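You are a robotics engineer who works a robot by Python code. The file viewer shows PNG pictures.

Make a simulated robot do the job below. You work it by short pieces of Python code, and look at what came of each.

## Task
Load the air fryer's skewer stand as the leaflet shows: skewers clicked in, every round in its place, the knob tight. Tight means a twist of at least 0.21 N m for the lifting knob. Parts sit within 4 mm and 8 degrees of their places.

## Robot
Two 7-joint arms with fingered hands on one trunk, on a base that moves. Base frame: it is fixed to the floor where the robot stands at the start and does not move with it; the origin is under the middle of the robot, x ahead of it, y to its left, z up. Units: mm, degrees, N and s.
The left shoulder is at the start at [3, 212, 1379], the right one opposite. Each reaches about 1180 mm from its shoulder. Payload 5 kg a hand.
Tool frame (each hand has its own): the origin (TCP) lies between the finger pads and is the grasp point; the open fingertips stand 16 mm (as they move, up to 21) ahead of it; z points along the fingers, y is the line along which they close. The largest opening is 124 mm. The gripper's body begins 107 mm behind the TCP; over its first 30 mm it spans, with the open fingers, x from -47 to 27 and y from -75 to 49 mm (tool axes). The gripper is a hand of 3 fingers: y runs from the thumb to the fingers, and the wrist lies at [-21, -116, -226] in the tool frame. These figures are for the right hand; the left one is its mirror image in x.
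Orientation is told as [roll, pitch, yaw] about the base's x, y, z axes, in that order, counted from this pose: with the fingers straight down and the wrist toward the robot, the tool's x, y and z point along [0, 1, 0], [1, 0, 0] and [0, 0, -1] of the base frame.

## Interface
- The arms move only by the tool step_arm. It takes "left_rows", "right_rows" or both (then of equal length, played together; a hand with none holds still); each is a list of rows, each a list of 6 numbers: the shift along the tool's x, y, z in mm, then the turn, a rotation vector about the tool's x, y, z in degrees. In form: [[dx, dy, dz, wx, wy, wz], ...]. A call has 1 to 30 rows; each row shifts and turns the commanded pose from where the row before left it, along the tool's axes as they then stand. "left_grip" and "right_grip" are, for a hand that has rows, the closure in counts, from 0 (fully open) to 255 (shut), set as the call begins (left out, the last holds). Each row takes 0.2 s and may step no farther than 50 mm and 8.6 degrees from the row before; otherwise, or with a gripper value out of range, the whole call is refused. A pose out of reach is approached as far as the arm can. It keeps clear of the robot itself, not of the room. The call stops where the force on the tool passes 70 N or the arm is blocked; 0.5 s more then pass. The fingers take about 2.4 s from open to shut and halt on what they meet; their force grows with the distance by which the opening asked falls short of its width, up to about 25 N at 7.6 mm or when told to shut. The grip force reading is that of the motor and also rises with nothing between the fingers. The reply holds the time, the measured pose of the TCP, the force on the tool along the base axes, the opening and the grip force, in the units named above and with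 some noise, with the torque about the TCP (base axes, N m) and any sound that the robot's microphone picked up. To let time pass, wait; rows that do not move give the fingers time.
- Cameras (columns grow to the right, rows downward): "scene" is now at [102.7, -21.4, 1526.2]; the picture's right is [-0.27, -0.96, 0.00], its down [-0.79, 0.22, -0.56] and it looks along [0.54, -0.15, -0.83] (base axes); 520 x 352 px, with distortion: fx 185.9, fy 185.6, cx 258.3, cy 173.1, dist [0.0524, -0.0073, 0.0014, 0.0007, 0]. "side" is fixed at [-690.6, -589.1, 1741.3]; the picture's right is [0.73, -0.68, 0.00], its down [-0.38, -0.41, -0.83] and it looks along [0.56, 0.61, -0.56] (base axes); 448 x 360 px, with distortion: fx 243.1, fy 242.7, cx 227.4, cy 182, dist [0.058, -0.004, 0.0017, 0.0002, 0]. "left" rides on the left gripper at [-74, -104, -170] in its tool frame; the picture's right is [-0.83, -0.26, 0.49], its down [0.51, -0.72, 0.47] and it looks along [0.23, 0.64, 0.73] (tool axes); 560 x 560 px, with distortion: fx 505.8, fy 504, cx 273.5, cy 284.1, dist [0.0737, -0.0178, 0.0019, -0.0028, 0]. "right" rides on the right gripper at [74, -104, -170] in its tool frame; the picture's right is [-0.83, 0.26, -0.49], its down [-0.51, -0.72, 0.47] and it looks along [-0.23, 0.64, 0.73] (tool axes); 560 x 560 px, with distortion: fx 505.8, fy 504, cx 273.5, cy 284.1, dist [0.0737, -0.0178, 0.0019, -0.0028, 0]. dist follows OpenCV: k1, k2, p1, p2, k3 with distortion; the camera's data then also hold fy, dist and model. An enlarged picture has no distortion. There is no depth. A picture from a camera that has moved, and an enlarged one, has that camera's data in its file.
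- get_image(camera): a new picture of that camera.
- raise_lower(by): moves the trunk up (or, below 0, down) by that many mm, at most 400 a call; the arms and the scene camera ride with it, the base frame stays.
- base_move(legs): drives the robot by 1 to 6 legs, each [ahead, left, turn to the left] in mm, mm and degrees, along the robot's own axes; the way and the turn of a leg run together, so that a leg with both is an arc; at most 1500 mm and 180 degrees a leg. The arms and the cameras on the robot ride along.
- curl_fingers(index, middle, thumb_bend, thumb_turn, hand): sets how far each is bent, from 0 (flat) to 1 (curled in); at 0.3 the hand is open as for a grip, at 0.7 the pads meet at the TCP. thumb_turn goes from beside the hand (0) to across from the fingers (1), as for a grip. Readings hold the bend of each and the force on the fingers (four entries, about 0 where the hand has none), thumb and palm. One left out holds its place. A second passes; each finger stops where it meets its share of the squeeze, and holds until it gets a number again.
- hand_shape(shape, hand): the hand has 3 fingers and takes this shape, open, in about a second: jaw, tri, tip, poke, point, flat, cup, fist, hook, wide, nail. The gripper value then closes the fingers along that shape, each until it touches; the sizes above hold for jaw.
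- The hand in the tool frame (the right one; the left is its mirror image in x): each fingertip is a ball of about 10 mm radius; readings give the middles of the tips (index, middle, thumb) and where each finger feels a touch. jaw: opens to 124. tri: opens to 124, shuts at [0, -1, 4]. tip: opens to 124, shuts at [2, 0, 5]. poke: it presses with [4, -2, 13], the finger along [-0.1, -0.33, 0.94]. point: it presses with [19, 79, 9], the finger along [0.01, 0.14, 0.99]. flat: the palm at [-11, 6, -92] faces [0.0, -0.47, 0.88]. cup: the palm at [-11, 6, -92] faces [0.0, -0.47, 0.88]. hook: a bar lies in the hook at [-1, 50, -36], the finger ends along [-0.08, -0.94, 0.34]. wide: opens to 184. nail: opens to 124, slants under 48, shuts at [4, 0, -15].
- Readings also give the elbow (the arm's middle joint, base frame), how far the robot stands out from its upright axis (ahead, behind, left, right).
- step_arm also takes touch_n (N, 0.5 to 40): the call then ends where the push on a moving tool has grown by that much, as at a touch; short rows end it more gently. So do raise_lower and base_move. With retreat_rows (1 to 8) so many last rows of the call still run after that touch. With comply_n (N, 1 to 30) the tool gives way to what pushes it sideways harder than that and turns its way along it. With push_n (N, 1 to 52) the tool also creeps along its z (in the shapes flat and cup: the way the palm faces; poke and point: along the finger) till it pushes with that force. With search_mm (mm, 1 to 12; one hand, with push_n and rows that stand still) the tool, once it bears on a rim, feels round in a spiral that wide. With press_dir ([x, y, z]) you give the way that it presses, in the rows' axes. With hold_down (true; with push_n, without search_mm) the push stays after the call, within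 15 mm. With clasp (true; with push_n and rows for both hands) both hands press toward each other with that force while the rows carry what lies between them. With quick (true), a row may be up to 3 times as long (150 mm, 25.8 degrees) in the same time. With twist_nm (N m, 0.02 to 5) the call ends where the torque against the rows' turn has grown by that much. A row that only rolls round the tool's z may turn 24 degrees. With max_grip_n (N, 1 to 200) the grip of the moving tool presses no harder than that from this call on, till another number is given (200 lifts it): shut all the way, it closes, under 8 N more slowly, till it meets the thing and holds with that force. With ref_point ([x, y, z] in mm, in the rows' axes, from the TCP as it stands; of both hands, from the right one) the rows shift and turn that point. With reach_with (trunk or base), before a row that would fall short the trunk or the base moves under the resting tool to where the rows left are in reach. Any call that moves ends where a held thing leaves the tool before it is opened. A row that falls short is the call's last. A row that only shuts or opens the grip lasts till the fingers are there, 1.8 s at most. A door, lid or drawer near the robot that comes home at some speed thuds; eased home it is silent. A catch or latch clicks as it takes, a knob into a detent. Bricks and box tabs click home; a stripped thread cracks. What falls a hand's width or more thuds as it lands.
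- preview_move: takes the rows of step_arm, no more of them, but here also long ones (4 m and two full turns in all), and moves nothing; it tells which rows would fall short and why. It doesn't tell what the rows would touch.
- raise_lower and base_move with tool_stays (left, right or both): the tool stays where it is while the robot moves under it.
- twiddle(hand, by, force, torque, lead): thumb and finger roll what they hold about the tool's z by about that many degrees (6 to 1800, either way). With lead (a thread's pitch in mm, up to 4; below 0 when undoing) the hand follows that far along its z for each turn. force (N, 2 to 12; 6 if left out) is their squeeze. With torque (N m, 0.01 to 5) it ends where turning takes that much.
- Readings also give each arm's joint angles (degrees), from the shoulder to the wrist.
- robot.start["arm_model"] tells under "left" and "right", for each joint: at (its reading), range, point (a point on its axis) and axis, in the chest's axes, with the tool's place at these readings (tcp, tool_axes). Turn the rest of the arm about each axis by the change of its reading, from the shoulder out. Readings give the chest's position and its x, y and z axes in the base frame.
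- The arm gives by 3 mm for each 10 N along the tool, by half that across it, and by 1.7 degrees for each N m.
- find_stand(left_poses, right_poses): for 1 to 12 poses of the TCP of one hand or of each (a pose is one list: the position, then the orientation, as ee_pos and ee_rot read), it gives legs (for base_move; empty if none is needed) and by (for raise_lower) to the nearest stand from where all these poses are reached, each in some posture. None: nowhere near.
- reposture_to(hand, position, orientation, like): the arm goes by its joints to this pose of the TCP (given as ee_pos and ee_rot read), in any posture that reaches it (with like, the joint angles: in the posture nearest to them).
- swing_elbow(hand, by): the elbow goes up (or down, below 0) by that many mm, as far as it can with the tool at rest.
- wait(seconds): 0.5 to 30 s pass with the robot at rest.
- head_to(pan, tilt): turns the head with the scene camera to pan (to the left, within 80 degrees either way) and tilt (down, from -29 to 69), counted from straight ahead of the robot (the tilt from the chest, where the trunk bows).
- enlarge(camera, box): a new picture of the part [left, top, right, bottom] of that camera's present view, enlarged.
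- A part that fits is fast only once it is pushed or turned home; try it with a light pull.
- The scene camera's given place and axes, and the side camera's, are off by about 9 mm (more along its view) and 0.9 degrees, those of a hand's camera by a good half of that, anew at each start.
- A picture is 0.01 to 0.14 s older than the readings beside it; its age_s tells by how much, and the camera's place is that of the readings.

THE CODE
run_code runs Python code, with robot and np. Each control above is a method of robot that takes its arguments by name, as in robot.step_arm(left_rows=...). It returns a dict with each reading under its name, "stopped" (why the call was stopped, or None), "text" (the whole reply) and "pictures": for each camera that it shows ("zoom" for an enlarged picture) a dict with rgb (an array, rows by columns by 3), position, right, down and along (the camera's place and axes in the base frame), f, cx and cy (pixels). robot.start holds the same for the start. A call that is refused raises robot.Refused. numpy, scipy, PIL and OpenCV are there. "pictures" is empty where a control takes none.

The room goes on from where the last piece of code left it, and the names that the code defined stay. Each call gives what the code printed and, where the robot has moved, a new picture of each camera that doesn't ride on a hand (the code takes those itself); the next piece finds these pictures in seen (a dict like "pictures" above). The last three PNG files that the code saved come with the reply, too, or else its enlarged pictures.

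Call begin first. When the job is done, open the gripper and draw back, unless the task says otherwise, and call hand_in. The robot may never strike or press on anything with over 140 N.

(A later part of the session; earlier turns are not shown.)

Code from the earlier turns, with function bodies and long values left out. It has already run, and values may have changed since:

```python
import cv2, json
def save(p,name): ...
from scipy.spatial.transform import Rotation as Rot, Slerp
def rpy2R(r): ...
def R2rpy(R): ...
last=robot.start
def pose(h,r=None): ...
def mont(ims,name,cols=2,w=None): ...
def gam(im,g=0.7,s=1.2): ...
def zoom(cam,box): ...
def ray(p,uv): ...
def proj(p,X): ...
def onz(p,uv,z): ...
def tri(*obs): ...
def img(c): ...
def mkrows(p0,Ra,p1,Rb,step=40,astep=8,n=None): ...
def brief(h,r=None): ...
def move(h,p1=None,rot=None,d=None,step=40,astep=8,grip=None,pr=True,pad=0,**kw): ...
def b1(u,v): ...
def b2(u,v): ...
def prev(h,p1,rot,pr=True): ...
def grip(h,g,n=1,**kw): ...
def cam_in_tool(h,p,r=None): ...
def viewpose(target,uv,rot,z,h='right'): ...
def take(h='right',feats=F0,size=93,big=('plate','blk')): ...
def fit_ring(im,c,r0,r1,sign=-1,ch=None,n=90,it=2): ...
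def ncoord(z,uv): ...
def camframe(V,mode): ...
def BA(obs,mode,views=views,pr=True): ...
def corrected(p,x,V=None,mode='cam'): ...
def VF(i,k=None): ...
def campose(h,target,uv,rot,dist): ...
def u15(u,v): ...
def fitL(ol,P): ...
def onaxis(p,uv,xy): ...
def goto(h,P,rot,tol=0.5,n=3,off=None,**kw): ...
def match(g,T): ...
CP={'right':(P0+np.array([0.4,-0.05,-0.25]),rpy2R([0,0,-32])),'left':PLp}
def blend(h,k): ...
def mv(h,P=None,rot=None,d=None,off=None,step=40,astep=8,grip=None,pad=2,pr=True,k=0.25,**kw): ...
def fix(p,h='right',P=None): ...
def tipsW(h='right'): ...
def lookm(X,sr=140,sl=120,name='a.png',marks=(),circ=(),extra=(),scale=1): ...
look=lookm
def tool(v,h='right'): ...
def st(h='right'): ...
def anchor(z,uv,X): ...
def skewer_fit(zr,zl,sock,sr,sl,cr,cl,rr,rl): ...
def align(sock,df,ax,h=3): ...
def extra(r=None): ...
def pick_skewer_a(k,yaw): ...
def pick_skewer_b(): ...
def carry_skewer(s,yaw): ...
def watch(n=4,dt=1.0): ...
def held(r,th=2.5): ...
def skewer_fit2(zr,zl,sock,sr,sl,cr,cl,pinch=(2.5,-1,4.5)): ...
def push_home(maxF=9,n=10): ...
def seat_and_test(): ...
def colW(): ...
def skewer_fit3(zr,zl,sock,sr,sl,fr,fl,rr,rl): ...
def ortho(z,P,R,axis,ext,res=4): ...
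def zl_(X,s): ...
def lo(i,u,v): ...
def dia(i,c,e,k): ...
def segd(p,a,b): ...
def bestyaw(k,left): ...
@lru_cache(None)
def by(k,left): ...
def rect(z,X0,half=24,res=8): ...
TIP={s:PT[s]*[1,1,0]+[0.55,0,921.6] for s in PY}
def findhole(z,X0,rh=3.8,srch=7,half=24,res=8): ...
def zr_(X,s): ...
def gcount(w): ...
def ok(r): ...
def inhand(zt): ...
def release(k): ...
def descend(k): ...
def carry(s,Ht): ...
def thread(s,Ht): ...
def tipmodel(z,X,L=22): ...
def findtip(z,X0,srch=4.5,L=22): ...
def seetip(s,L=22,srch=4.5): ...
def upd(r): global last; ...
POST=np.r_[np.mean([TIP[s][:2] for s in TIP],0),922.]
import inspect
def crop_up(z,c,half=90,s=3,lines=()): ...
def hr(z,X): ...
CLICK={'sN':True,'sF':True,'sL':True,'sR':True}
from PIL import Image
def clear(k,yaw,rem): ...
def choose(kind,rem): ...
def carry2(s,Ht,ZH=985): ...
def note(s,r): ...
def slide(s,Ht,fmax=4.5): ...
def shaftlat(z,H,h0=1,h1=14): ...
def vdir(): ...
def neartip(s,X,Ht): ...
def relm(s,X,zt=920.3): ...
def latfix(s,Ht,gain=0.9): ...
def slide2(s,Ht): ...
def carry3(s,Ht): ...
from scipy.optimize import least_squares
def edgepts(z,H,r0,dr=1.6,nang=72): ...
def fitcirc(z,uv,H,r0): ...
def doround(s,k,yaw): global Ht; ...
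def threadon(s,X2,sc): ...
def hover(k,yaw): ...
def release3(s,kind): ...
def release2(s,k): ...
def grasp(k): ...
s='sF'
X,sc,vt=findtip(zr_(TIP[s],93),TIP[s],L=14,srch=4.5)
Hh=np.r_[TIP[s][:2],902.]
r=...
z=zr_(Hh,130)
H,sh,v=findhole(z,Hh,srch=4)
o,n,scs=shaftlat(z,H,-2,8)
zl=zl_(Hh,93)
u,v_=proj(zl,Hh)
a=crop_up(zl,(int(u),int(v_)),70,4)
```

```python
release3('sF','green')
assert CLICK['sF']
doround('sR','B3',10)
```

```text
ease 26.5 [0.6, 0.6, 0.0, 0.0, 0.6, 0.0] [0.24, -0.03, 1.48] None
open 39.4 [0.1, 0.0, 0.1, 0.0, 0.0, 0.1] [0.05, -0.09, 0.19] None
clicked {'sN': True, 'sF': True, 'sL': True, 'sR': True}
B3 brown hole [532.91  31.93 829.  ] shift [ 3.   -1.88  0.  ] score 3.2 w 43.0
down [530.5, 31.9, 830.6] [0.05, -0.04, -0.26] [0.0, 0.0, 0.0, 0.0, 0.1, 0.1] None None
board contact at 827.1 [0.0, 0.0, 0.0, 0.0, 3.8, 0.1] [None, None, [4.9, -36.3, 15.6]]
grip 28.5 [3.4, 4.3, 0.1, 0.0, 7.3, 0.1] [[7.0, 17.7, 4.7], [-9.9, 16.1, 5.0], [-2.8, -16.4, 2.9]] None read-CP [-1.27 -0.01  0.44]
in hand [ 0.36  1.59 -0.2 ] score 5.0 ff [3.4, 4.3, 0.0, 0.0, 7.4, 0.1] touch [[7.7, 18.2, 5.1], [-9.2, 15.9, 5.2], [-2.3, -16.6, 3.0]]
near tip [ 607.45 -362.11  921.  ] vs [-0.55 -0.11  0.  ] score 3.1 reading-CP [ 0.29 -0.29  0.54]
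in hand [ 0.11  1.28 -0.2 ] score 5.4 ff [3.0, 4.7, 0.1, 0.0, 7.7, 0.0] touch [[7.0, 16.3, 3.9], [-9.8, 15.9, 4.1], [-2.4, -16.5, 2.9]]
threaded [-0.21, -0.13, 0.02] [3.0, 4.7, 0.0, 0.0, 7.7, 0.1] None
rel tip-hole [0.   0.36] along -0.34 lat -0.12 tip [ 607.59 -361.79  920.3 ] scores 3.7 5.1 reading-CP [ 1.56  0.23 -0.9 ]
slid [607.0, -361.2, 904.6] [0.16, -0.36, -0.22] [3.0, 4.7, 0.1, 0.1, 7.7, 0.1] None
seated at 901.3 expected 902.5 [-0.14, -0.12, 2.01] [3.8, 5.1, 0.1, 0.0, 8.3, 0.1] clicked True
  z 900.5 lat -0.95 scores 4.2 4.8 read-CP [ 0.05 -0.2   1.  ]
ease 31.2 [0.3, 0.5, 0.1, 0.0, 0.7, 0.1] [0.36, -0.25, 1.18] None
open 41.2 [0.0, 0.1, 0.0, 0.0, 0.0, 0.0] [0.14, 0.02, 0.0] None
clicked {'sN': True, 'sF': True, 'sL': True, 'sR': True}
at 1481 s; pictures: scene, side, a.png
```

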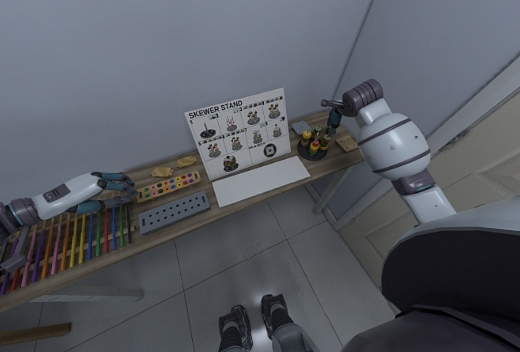

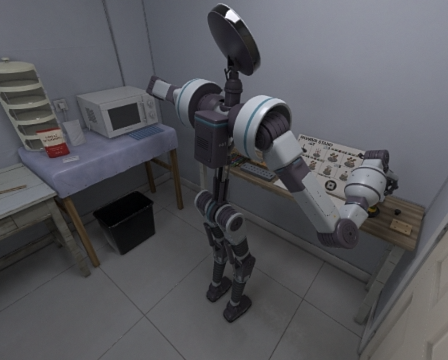

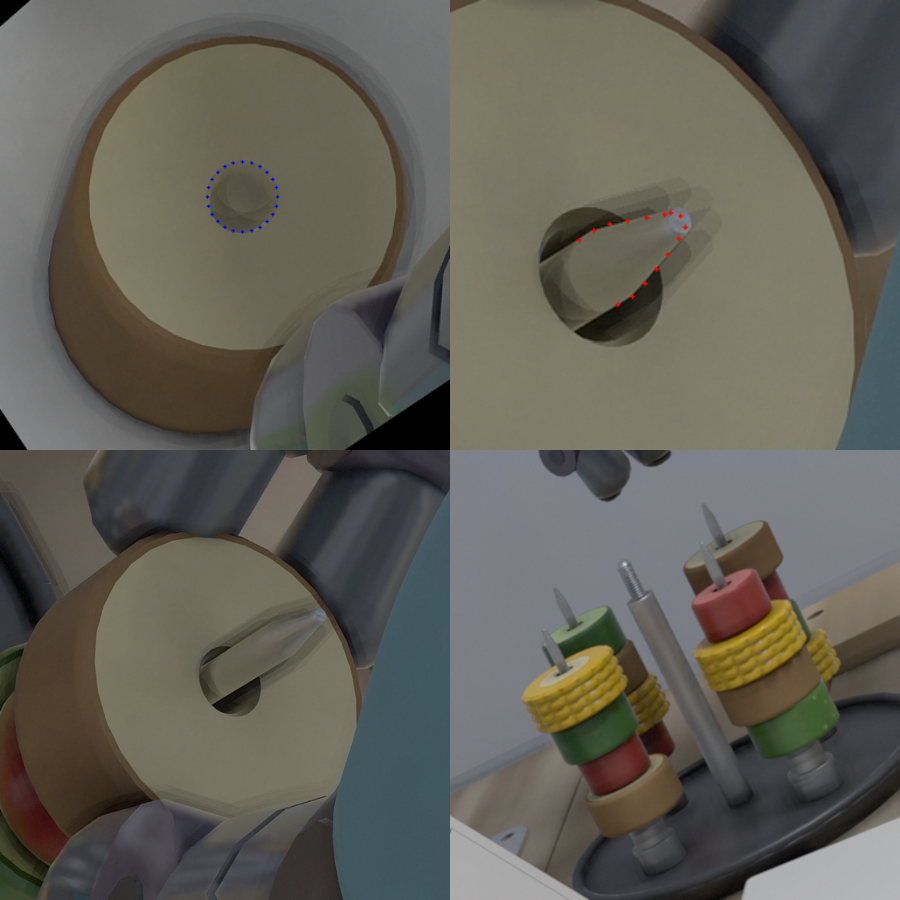

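```python
ok(mv('right',d=[0,0,15],pr=False,pad=0))
ok(mv('right',[735,-365,960],[0,0,7.7],step=20,astep=6,pr=False,pad=4))
PC=np.array([779.6,-326.5,821.7])
p1=fix(img('right'));z1=zr_(PC,240)
ok(mv('right',[765,-345,900],[0,0,7.7],step=12,pr=False,pad=4,touch_n=3));print(last['stands out'])
p2=fix(img('right'));z2=zr_(PC,300)
mont([gam(p1['rgb']),gam(z1['rgb']),gam(p2['rgb']),gam(z2['rgb'])],'a.png')
```

```text
[846.0, 260.0, 769.0, 609.0]
at 1488 s; pictures: scene, side, a.png
```

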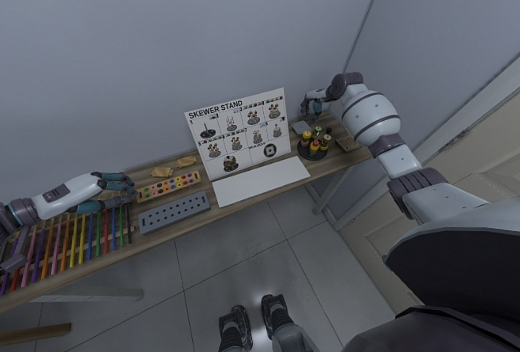

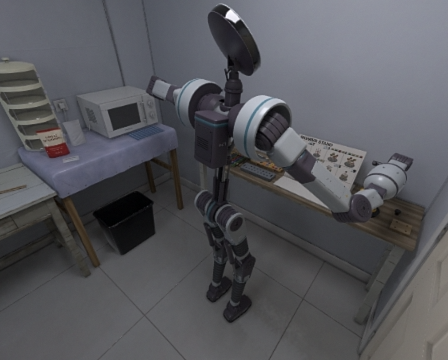

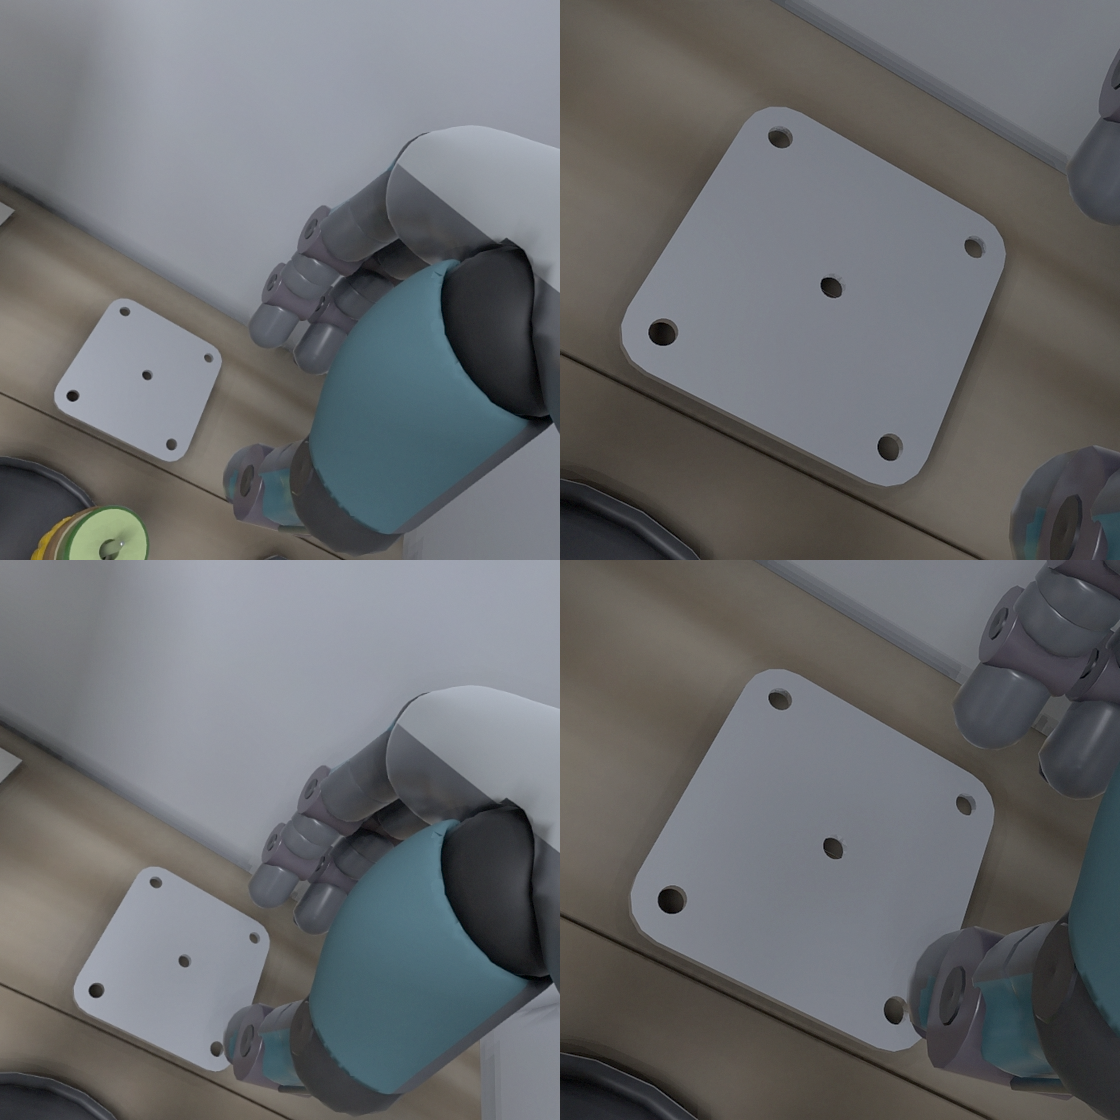

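```python
def sq(C,a,r=46.):
    return {n:C+r*np.array([np.cos(np.radians(a+t)),np.sin(np.radians(a+t)),0]) for n,t in (('L',45),('N',135),('R',225),('F',315))}
for z in (z1,z2):
    Hs={}
    for n,X in list(sq(PC,7.7).items())+[('C',PC)]:
        H,sc,v=findhole(z,X,rh=3.5 if n!='C' else 3.4,srch=4,half=12);Hs[n]=H;print(n,H,round(sc,1),end='; ')
    print()
    c=np.mean([Hs[n] for n in 'LNRF'],0);print('centre',c,'diag',np.linalg.norm(Hs['L']-Hs['R']),np.linalg.norm(Hs['N']-Hs['F']),'angle',np.degrees(np.arctan2(*(Hs['L']-Hs['R'])[1::-1]))-45,np.degrees(np.arctan2(*(Hs['F']-Hs['N'])[1::-1]))+45)
a=np.radians(7.7);ey=np.array([np.cos(a),np.sin(a),0])
for uv in ((0,180),(240,318)):print('table back',(onz(p1,uv,801)-PC)@ey)
for uv in ((0,165),(240,305)):print('table back',(onz(p2,uv,801)-PC)@ey)
im=rect(z1,PC,60,8);Image.fromarray(gam(im)).save('a.png')
zl=zl_(PC,93);mont([gam(zl['rgb'])],'b.png')
```

```text
L [ 805.73 -289.16  821.7 ] 5.9; N [ 741.38 -297.75  821.7 ] 6.3; R [ 749.97 -362.59  821.7 ] 6.1; F [ 814.32 -353.75  821.7 ] 5.4; C [ 777.73 -325.88  821.7 ] 4.8; 
centre [ 777.85 -325.81  821.7 ] diag 92.19899283679479 91.95329622309855 angle 7.794145804430229 7.48168796407878
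L [ 806.48 -289.03  821.7 ] 5.9; N [ 741.88 -297.62  821.7 ] 6.3; R [ 750.47 -362.34  821.7 ] 5.4; F [ 815.19 -353.63  821.7 ] 5.3; C [ 778.1 -325.5  821.7] 4.7; 
centre [ 778.51 -325.66  821.7 ] diag 92.25101344414541 92.25101344414541 angle 7.623532025269249 7.623532025269249
table back 87.66033961184174
table back 89.55576043882259
table back 86.19743093683074
table back 87.74863569305269
at 1488 s; pictures: a.png, b.png
```

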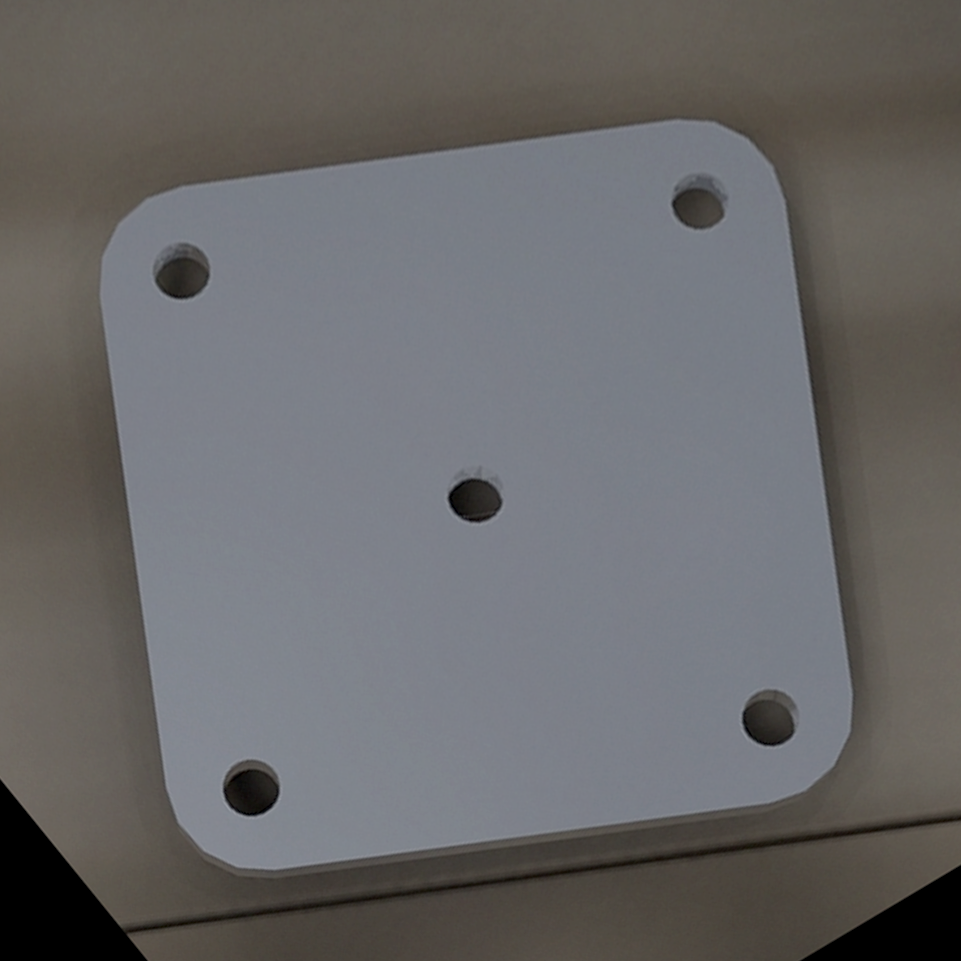

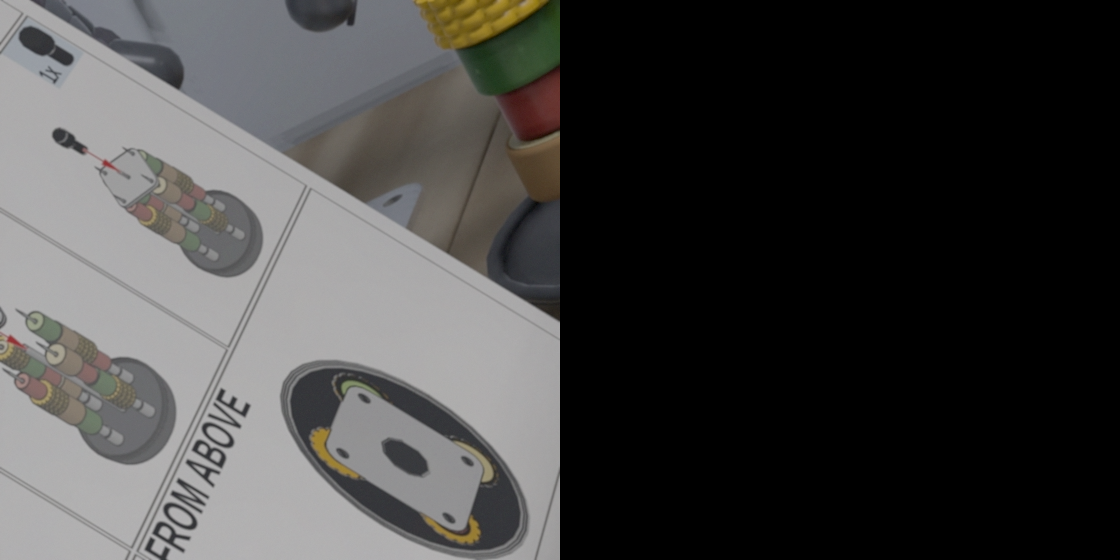

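```python
PC=np.array([778.4,-325.7,821.7])
ok(mv('right',[772,-328.5,885],[0,0,7.6],step=6,pr=False,pad=2,touch_n=3))
r=grip('right',gcount(92),n=6);st();print(r['stands out'],CP['right'][0])
```

```text
right t=1491.5 pos=[773.7, -329.4, 884.3] rot=[-0.1, 0.3, 7.7] F=[-0.4, -0.9, -0.4] T=[-0.01, 0.0, -0.02] w=92.6 gf=0.1 stop=None ff [0.0, 0.0, 0.1, 0.1, 0.0, 0.0] tips [[12.2, 55.9, 4.8], [-12.3, 55.9, 4.8], [0.0, -56.5, 4.3]] meanF [-0.12, 0.12, 0.18]
[867.0, 260.0, 769.0, 596.0] [ 772.42 -328.73  884.85]
at 1491 s; pictures: scene, side
```

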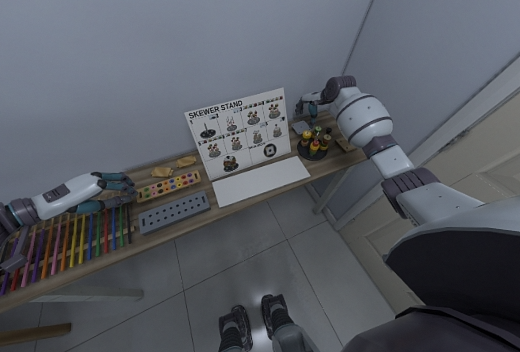

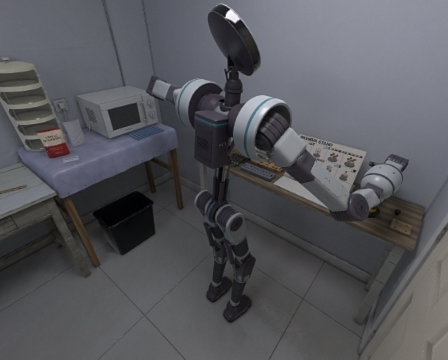

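```python
ok(mv('right',[776.2,-328.2,848],step=4,pr=False,pad=3,touch_n=2.5));st()
z=zr_(PC,330);H,sc,v=findhole(z,PC,rh=3.45,srch=5,half=12);print(H,sc)
assert np.linalg.norm(H-PC)<2.5
ok(mv('right',[776.2,-328.2,824.9],step=2,pr=False,pad=3,touch_n=2,k=0.1));st()
z2=zr_(PC,330);H,sc,v=findhole(z2,PC,rh=3.45,srch=5,half=12);print(H,sc)
mont([gam(z['rgb']),gam(z2['rgb'])],'a.png')
```

```text
right t=1494.2 pos=[776.9, -330.9, 848.4] rot=[-0.1, 0.3, 7.7] F=[-0.5, 0.0, 0.1] T=[0.01, -0.02, 0.0] w=92.6 gf=0.0 stop=None ff [0.0, 0.1, 0.0, 0.0, 0.0, 0.0] tips [[12.2, 55.9, 4.8], [-12.3, 55.9, 4.8], [0.0, -56.5, 4.3]] meanF [0.36, 0.21, -0.12]
[ 779.52 -325.7   821.7 ] 3.89779822752407
right t=1497.5 pos=[776.2, -327.1, 823.7] rot=[-0.1, 0.3, 7.7] F=[0.0, -0.6, -0.2] T=[0.0, 0.04, -0.01] w=92.6 gf=0.0 stop=None ff [0.1, 0.1, 0.0, 0.0, 0.0, 0.0] tips [[12.2, 55.9, 4.8], [-12.3, 55.9, 4.8], [0.0, -56.5, 4.3]] meanF [0.11, 0.01, 0.41]
[ 778.9  -325.95  821.7 ] 3.6049975363722493
at 1497 s; pictures: scene, side, a.png
```

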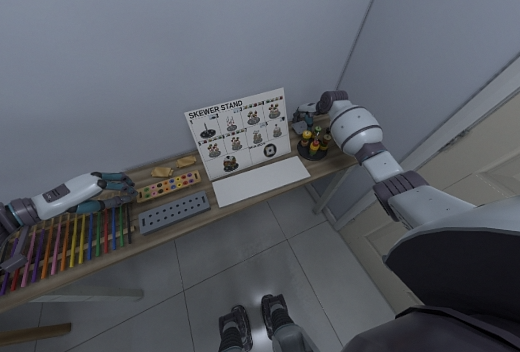

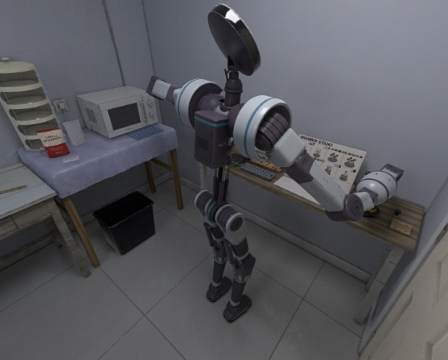

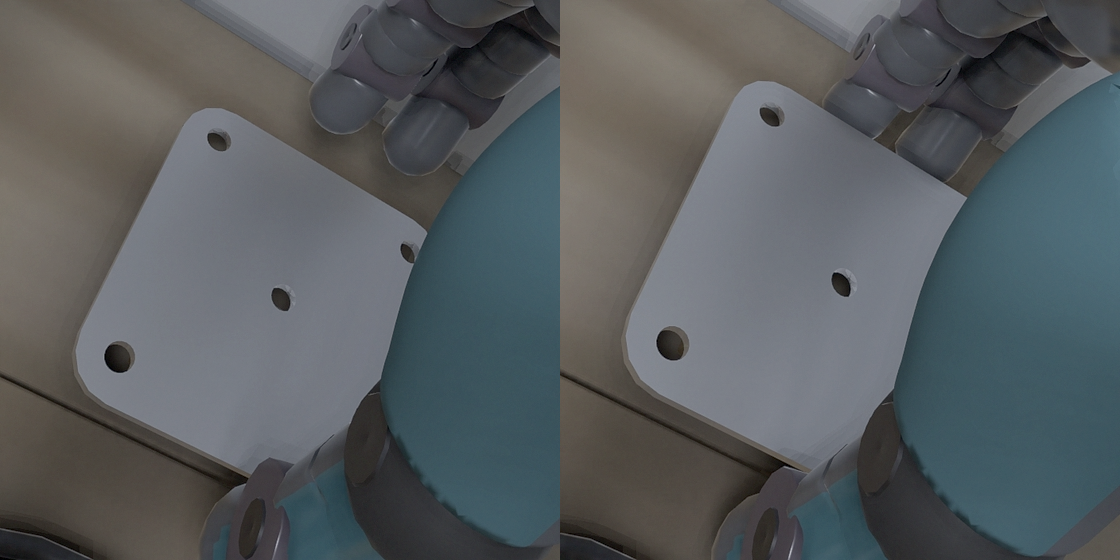

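```python
ok(mv('right',d=1.5*ey+[0,0,0.2],pr=False,pad=1,k=0,touch_n=2.5))
r=grip('right',gcount(66),n=7,max_grip_n=11);st();print(r.get('right_touch'),np.array(r['right_ee_pos'])-CP['right'][0],r.get('heard'))
held(r,1.5)
r=held(mv('right',d=[0,0,12],step=2,pr=False,pad=4),1.5);st();print(r.get('right_touch'))
z=zr_(PC+[0,0,12],330);mont([gam(z['rgb'])],'a.png')
```

```text
right t=1500.2 pos=[778.5, -327.5, 824.1] rot=[0.0, 0.1, 7.9] F=[0.9, 0.3, 0.6] T=[0.04, -0.01, 0.02] w=79.8 gf=10.6 stop=None ff [5.1, 5.4, 0.1, 0.0, 10.7, 0.0] tips [[11.9, 50.5, 4.7], [-12.1, 50.4, 4.5], [0.6, -51.3, 2.6]] meanF [-0.08, -0.02, -0.03]
[[11.2, 43.1, 4.0], [-12.4, 43.3, 3.4], [-0.1, -43.0, 2.7]] [ 0.81  0.39 -0.88] None
right t=1502.3 pos=[777.9, -327.7, 836.1] rot=[0.2, 0.1, 7.6] F=[-0.7, 0.3, -0.4] T=[-0.01, 0.01, 0.0] w=79.8 gf=10.8 stop=None ff [5.1, 5.4, 0.1, 0.0, 10.8, 0.1] tips [[11.9, 50.5, 4.7], [-12.1, 50.4, 4.5], [0.6, -51.3, 2.6]] meanF [-0.01, -0.11, -0.68]
[[12.3, 43.5, 4.9], [-12.5, 42.9, 4.7], [0.1, -43.7, 3.1]]
at 1502 s; pictures: scene, side, a.png
```

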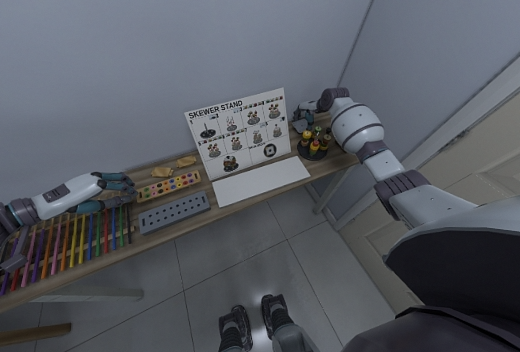

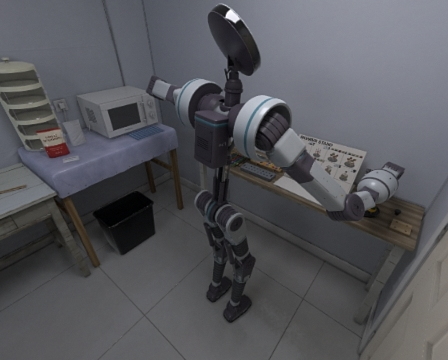

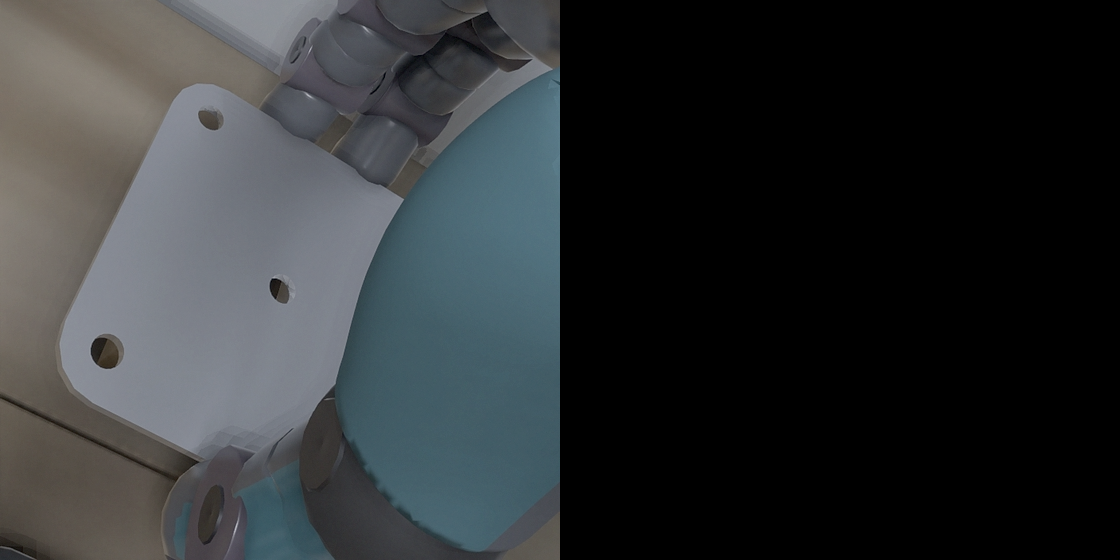

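```python
held(mv('right',d=[-4,0,60],step=8,pr=False,pad=0,touch_n=4),3)
held(mv('right',d=[0,0,955-CP['right'][0][2]],step=10,pr=False,pad=0),3)
held(mv('right',[700,-350,955],[0,0,13.3],step=10,astep=2,pr=False,pad=2),3)
ok(mv('left',[480,150,1000],[0,-34,-57],step=30,pad=0))
ok(mv('left',[535.8,-84.8,946.3],[0,-38,-56],step=25,pad=3))
upd(robot.wait(seconds=1));CP['left']=pose('left');st();print(np.array(last['right_ee_pos'])-CP['right'][0])
PT_=np.r_[POST[:2],922.]
zs=look(np.array([640,-323,925.]),sr=360,sl=200,marks=[TIP[s] for s in TIP]+[PT_])
```

```text
[track reset] left [ 1.3 -1.3  6. ] [ 0.44 -0.5   0.05]
left t=1511.5 pos=[481.3, 148.7, 1006.0] rot=[0.8, -33.9, -57.4] F=[0.3, 0.2, 0.0] T=[0.02, -0.04, 0.0] w=5.0 gf=0.0 stop=None 
left t=1515.0 pos=[534.7, -83.1, 945.9] rot=[-0.4, -38.6, -56.0] F=[0.1, -0.2, -1.3] T=[-0.01, 0.02, -0.03] w=5.0 gf=0.0 stop=None 
right t=1516.0 pos=[700.0, -349.7, 955.0] rot=[-0.2, 0.0, 13.3] F=[1.2, 0.3, -0.4] T=[0.02, -0.01, -0.02] w=80.4 gf=11.3 stop=None ff [4.9, 6.2, 0.1, 0.0, 11.3, 0.1] tips [[11.9, 50.5, 4.7], [-13.4, 49.8, 4.2], [-1.2, -51.9, 4.0]] meanF [-0.22, 0.09, -0.71]
[-0.02  0.18  0.  ]
at 1516 s; pictures: scene, side, a.png
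```

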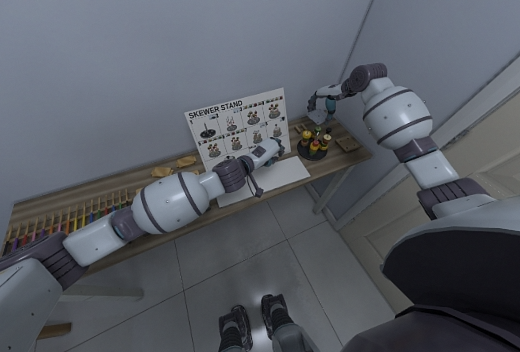

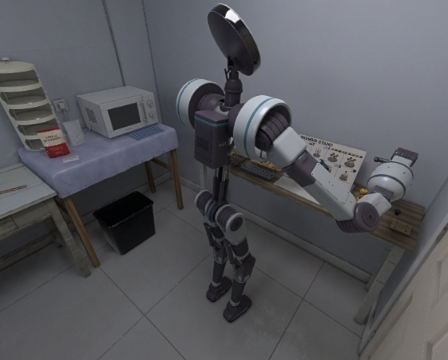

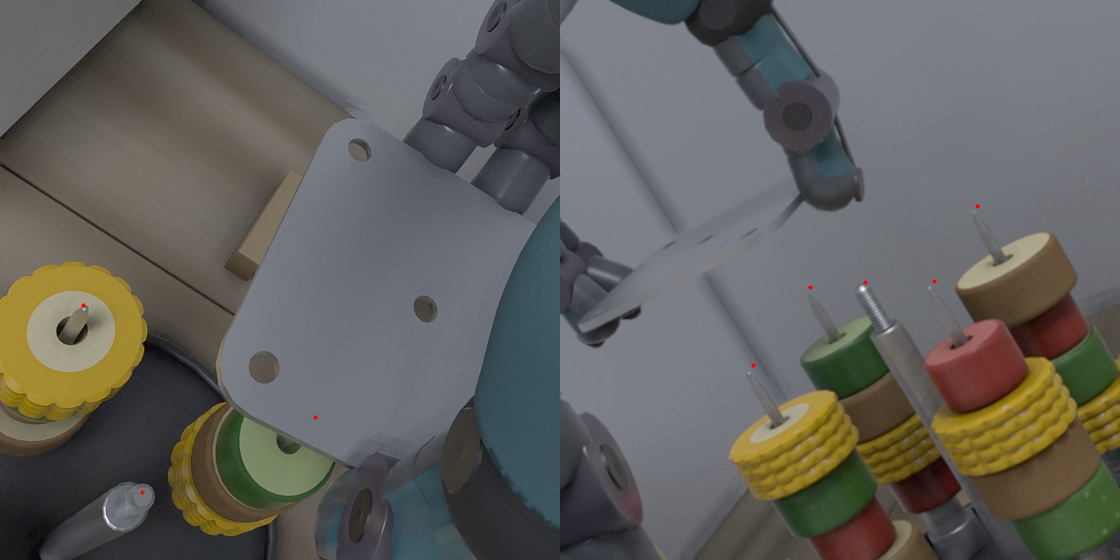

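```python
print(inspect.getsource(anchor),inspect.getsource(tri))
P,R=CP['right'];C0=P+R@np.array([2.2,-0.5,2.5])
zr=zr_(C0+[0,20,0],260);HR_={}
for n,X in [('C',C0)]+[(n,sq(C0,13.3)[n]) for n in 'LN']:
    H,sc,v=findhole(zr,X,rh=3.5,srch=5,half=12);HR_[n]=H;print(n,H,round(sc,1))
print(np.linalg.norm(HR_['L']-HR_['N']),np.linalg.norm(HR_['L']-HR_['C']),np.linalg.norm(HR_['N']-HR_['C']),np.degrees(np.arctan2(*(HR_['L']-HR_['N'])[1::-1])))
zl=zl_(C0+[-15,0,-12],140)
im=gam(zl['rgb']);Image.fromarray(cv2.resize(im,None,fx=2,fy=2,interpolation=cv2.INTER_CUBIC)).save('a.png')
for n in HR_:print(n,proj(zl,HR_[n])*2)
print('post',proj(zl,PT_)*2)
```

```text
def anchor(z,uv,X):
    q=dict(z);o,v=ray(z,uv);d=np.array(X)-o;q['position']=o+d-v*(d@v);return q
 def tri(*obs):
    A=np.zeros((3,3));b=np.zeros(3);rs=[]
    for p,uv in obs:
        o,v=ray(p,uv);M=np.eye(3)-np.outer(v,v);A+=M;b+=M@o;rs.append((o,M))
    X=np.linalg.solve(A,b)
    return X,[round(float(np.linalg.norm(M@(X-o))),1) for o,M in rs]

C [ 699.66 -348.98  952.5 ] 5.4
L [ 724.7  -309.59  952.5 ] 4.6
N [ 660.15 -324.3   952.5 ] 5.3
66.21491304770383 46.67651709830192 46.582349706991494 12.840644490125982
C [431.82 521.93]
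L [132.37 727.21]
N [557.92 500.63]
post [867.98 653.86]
at 1516 s; pictures: a.png
```

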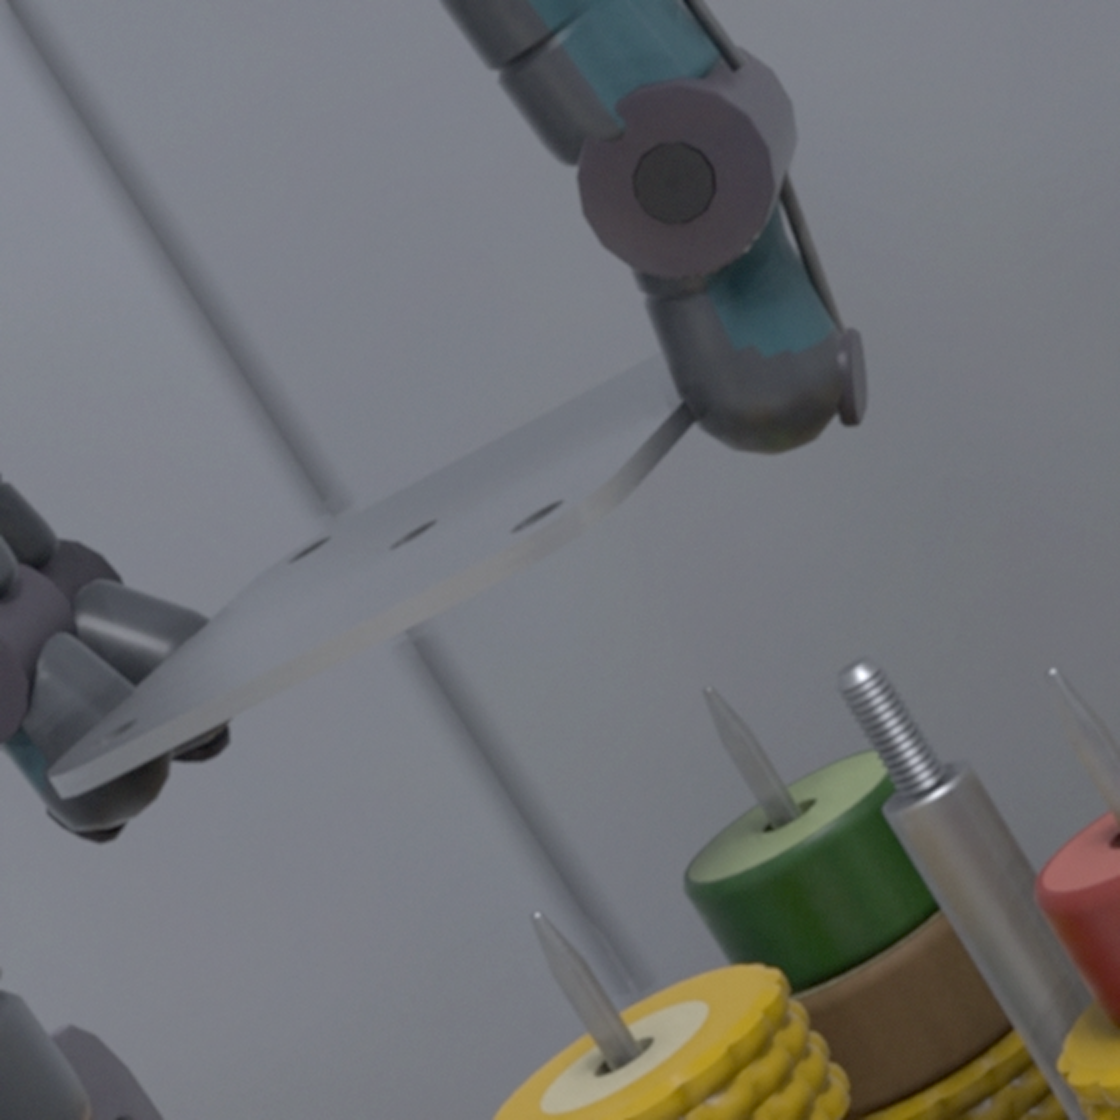

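```python
LOC={n:v for n,v in sq(np.zeros(3),0).items()};LOC['C']=np.zeros(3)
def platepts(x):
    Rp=Rot.from_euler('xyz',x[3:6],degrees=True).as_matrix();return {n:x[:3]+Rp@v for n,v in LOC.items()}
def lcam(z,w):
    q=dict(z);M=Rot.from_rotvec(np.radians(w)).as_matrix()
    for k_ in ('right','down','along'):q[k_]=M@z[k_]
    return q
obsR={n:proj(zr,HR_[n]) for n in HR_}
obsL={'C':(413,534),'L':(124,728),'N':(537,516),'F':(310,549)}
stL={'sL':(537,915),'sF':(709,690),'sN':(1053,671),'post':(859,669)}
ST={s_:np.r_[TIP[s_][:2],920.3] for s_ in TIP};ST['post']=np.r_[POST[:2],921.5]
def res(x):
    pp=platepts(x);q=lcam(zl,x[6:9]);r=[]
    for n in obsR:r+=list((proj(zr,pp[n])-obsR[n])/0.5)
    for n in obsL:r+=list((proj(q,pp[n])-(np.array(obsL[n])-0.5)/2)/0.7)
    for n in stL:r+=list((proj(q,ST[n])-(np.array(stL[n])-0.5)/2)/3)
    return np.r_[r,x[6:9]/0.4]
o=least_squares(res,np.r_[C0,0,0,13,0,0,0]);print(o.x,np.round(o.fun,1));xp=o.x
print('plate centre in tool',R.T@(xp[:3]-P))
J=o.jac;print(np.sqrt(np.diag(np.linalg.inv(J.T@J))))
```

```text
[ 698.93 -348.61  953.5     0.22   -0.95   12.95    0.05   -0.2    -0.34] [-0.9 -0.2  0.9  0.8  0.2 -0.7  1.6 -1.  -4.   2.6  2.9 -1.6 -0.3 -0.4  0.5  0.1 -1.3  0.3  0.1  0.4 -0.6  0.8  0.1 -0.5 -0.8]
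plate centre in tool [ 1.48 -0.77  1.5 ]
[0.17 0.07 0.28 0.19 0.18 0.09 0.13 0.15 0.03]
at 1516 s; pictures: none, as the robot has not moved
```

```python
Rp=Rot.from_euler('xyz',xp[3:6],degrees=True).as_matrix();PO=R.T@(xp[:3]-P);RPT=R.T@Rp
def plate_to(C,yaw,**kw):
    Rn=Rot.from_euler('z',yaw,degrees=True).as_matrix()@RPT.T
    return mv('right',C,Rn,off=PO,**kw)
SC=np.array([632.7,-323.0]);YW=13.2
held(plate_to(np.r_[SC,951],YW,step=8,astep=1,pr=False,pad=2),3)
r=held(plate_to(np.r_[SC,927.5],YW,step=2.5,pr=False,pad=4,touch_n=2,k=0.1),3);st();print(np.array(r['right_ee_pos'])-CP['right'][0])
def holeviews(zt,name='a.png'):
    P,R=CP['right'];C=P+R@PO;Rp=R@RPT;out=[];zs={}
    for n in 'CLN':
        X=C+Rp@LOC[n];z=zr_(X,93);H,sc,v=findhole(z,X,rh=3.5,srch=2.5,half=9,res=24);zs[n]=(z,H)
        print(n,'hole-model',H-X,round(sc,1))
        im=gam(rect(z,H,9,24)).copy()
        # where a centred tip would show
        for zz,col in ((zt[0] if n=='C' else zt[1],(255,0,0)),):
            Q=onz(z,proj(z,np.r_[H[:2],zz]),H[2]);cv2.circle(im,(int(216-(Q[1]-H[1])*24),int(216-(Q[0]-H[0])*24)),3,col,-1)
        out.append(im)
    zl=zl_(np.r_[SC,915],130);out.append(cv2.resize(gam(zl['rgb']),(432,432)))
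    mont(out,name);return zs,zl
zs,zl=holeviews((921.5,920.3));mont([gam(zl['rgb'])],'b.png')
```

```text
right t=1521.3 pos=[634.4, -324.1, 928.7] rot=[-0.4, 0.8, 13.7] F=[0.9, -0.4, -0.8] T=[-0.01, 0.03, 0.01] w=80.4 gf=11.4 stop=None ff [4.8, 5.9, 0.0, 0.0, 11.1, 0.0] tips [[11.9, 50.5, 4.7], [-12.5, 50.1, 4.0], [0.1, -52.2, 4.8]] meanF [0.1, 0.01, -0.69]
[ 0.52  0.13 -0.26]
C hole-model [0.12 0.   0.  ] 4.9
L hole-model [-0.08  0.21  0.  ] 3.7
N hole-model [-0.21  0.25  0.  ] 5.1
at 1521 s; pictures: scene, side, a.png, b.png
```

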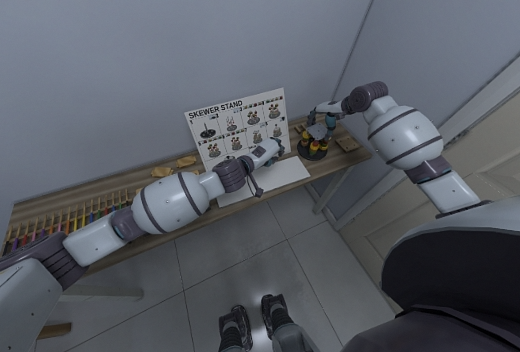

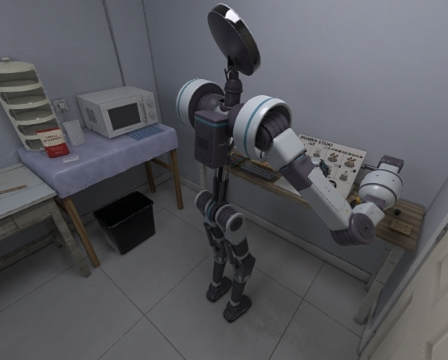

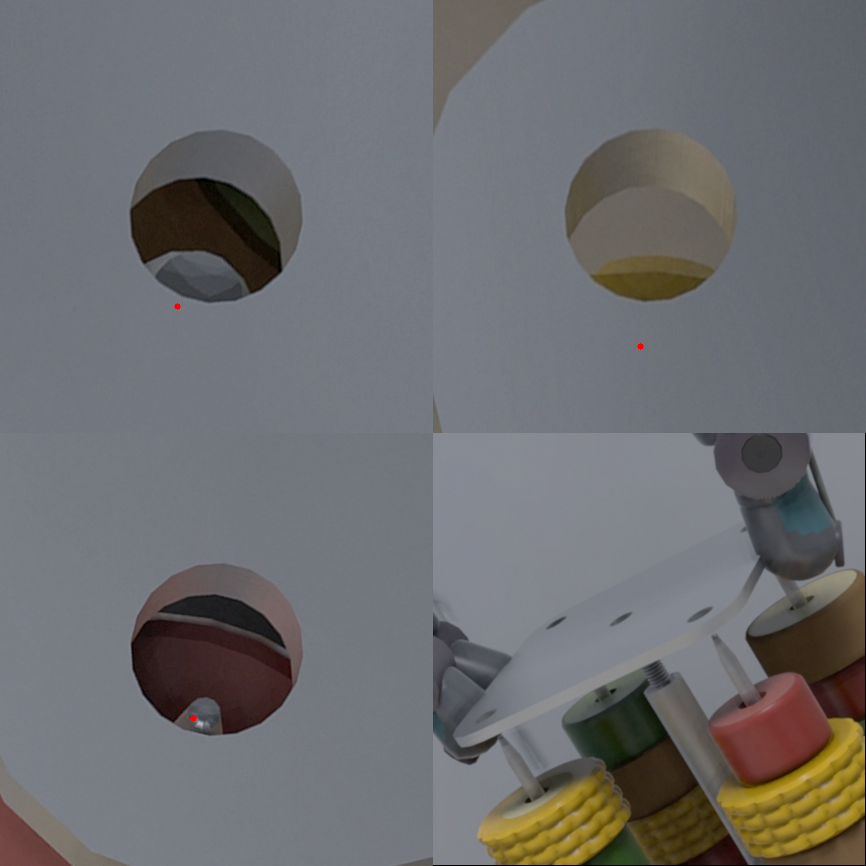

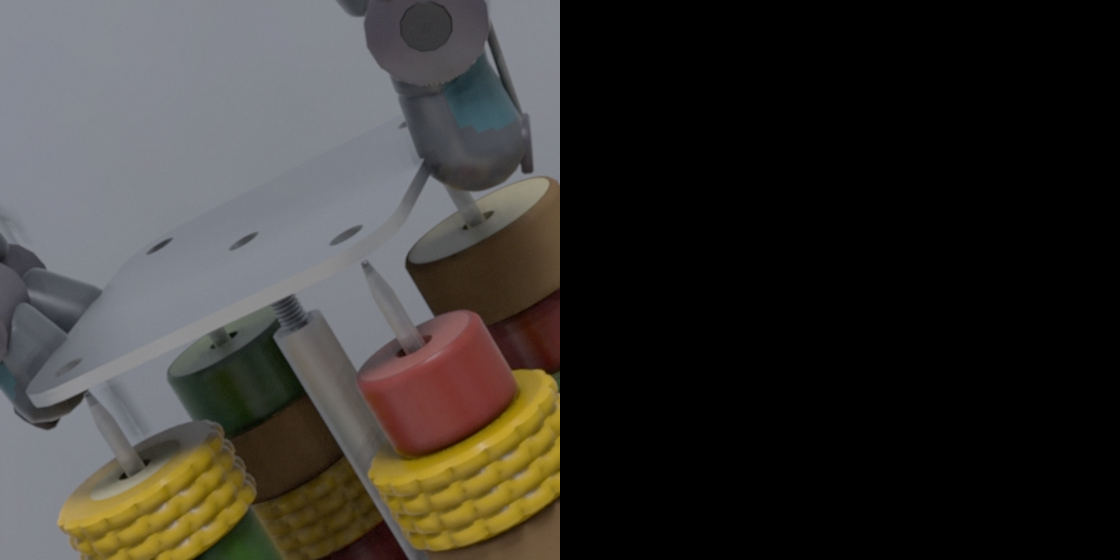

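```python
def noteall(r):
    if r.get('heard'):HEARD.append((r['t'],r['heard']))
    return r
HEARD=[]
r=noteall(mv('right',d=[0.25,-0.7,-2.4],step=1.2,pr=False,pad=4,touch_n=1.5,k=0));st()
zs,zl=holeviews((921.5,920.3))
```

```text
right t=1522.9 pos=[634.6, -323.8, 925.9] rot=[-0.4, 0.8, 13.7] F=[0.2, 0.4, -1.5] T=[-0.02, 0.02, -0.02] w=80.4 gf=10.7 stop=None ff [4.8, 5.9, 0.0, 0.1, 11.0, 0.0] tips [[11.9, 50.5, 4.7], [-12.5, 50.1, 4.0], [0.1, -52.2, 4.8]] meanF [-0.22, 0.16, -0.72]
C hole-model [0.12 0.   0.  ] 4.8
L hole-model [-0.08  0.21  0.  ] 4.2
N hole-model [-0.21  0.25  0.  ] 5.4
at 1523 s; pictures: scene, side, a.png
```

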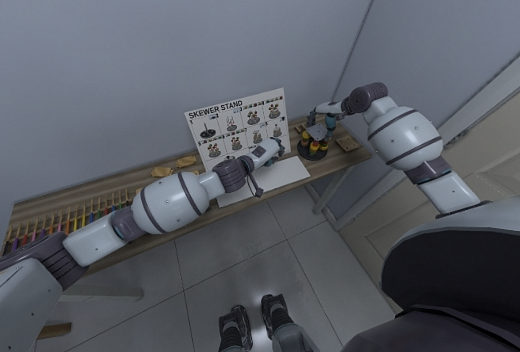

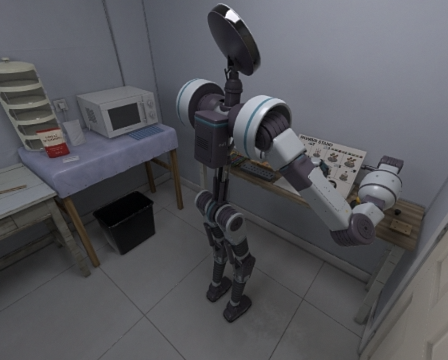

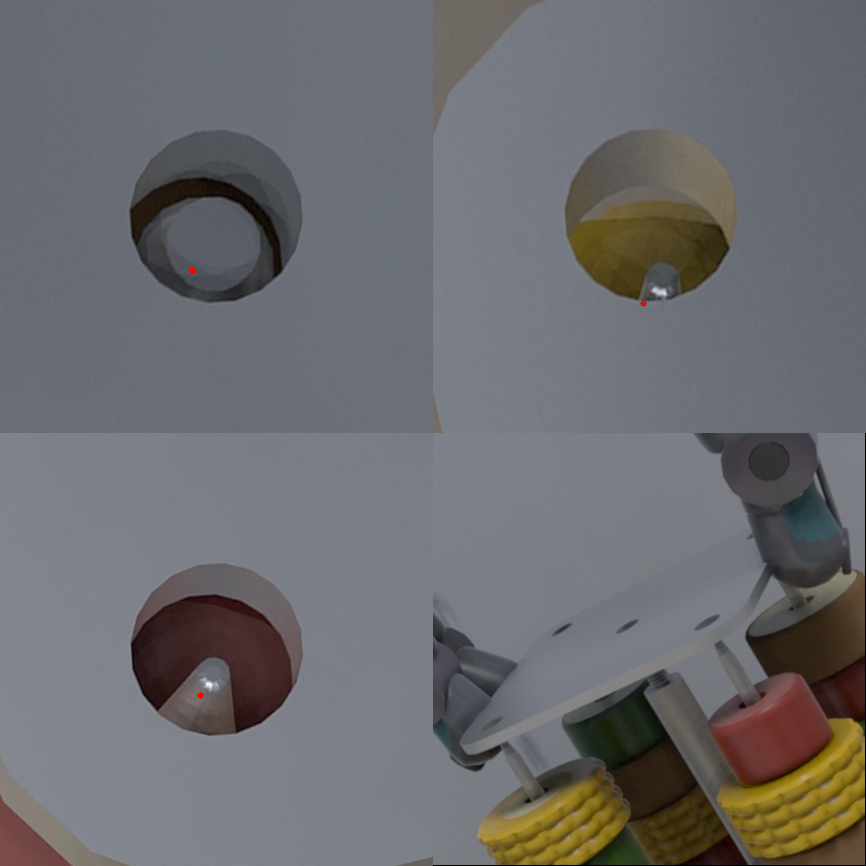

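```python
r=noteall(mv('right',d=[0.7,-0.7,0],step=1.2,pr=False,pad=4,k=0));st()
zs,zl=holeviews((921.5,920.3))
```

```text
right t=1524.0 pos=[633.7, -324.6, 925.7] rot=[-0.4, 0.8, 13.7] F=[-0.3, -0.5, -0.8] T=[0.01, 0.02, 0.02] w=80.4 gf=11.2 stop=None ff [4.9, 5.5, 0.0, 0.0, 10.8, 0.0] tips [[11.9, 50.5, 4.7], [-12.5, 50.1, 4.0], [1.2, -52.0, 3.8]] meanF [-0.28, 0.24, -0.41]
C hole-model [0.   0.42 0.  ] 4.8
L hole-model [0.17 0.38 0.  ] 4.5
N hole-model [-0.12  0.96  0.  ] 5.4
at 1524 s; pictures: scene, side, a.png
```

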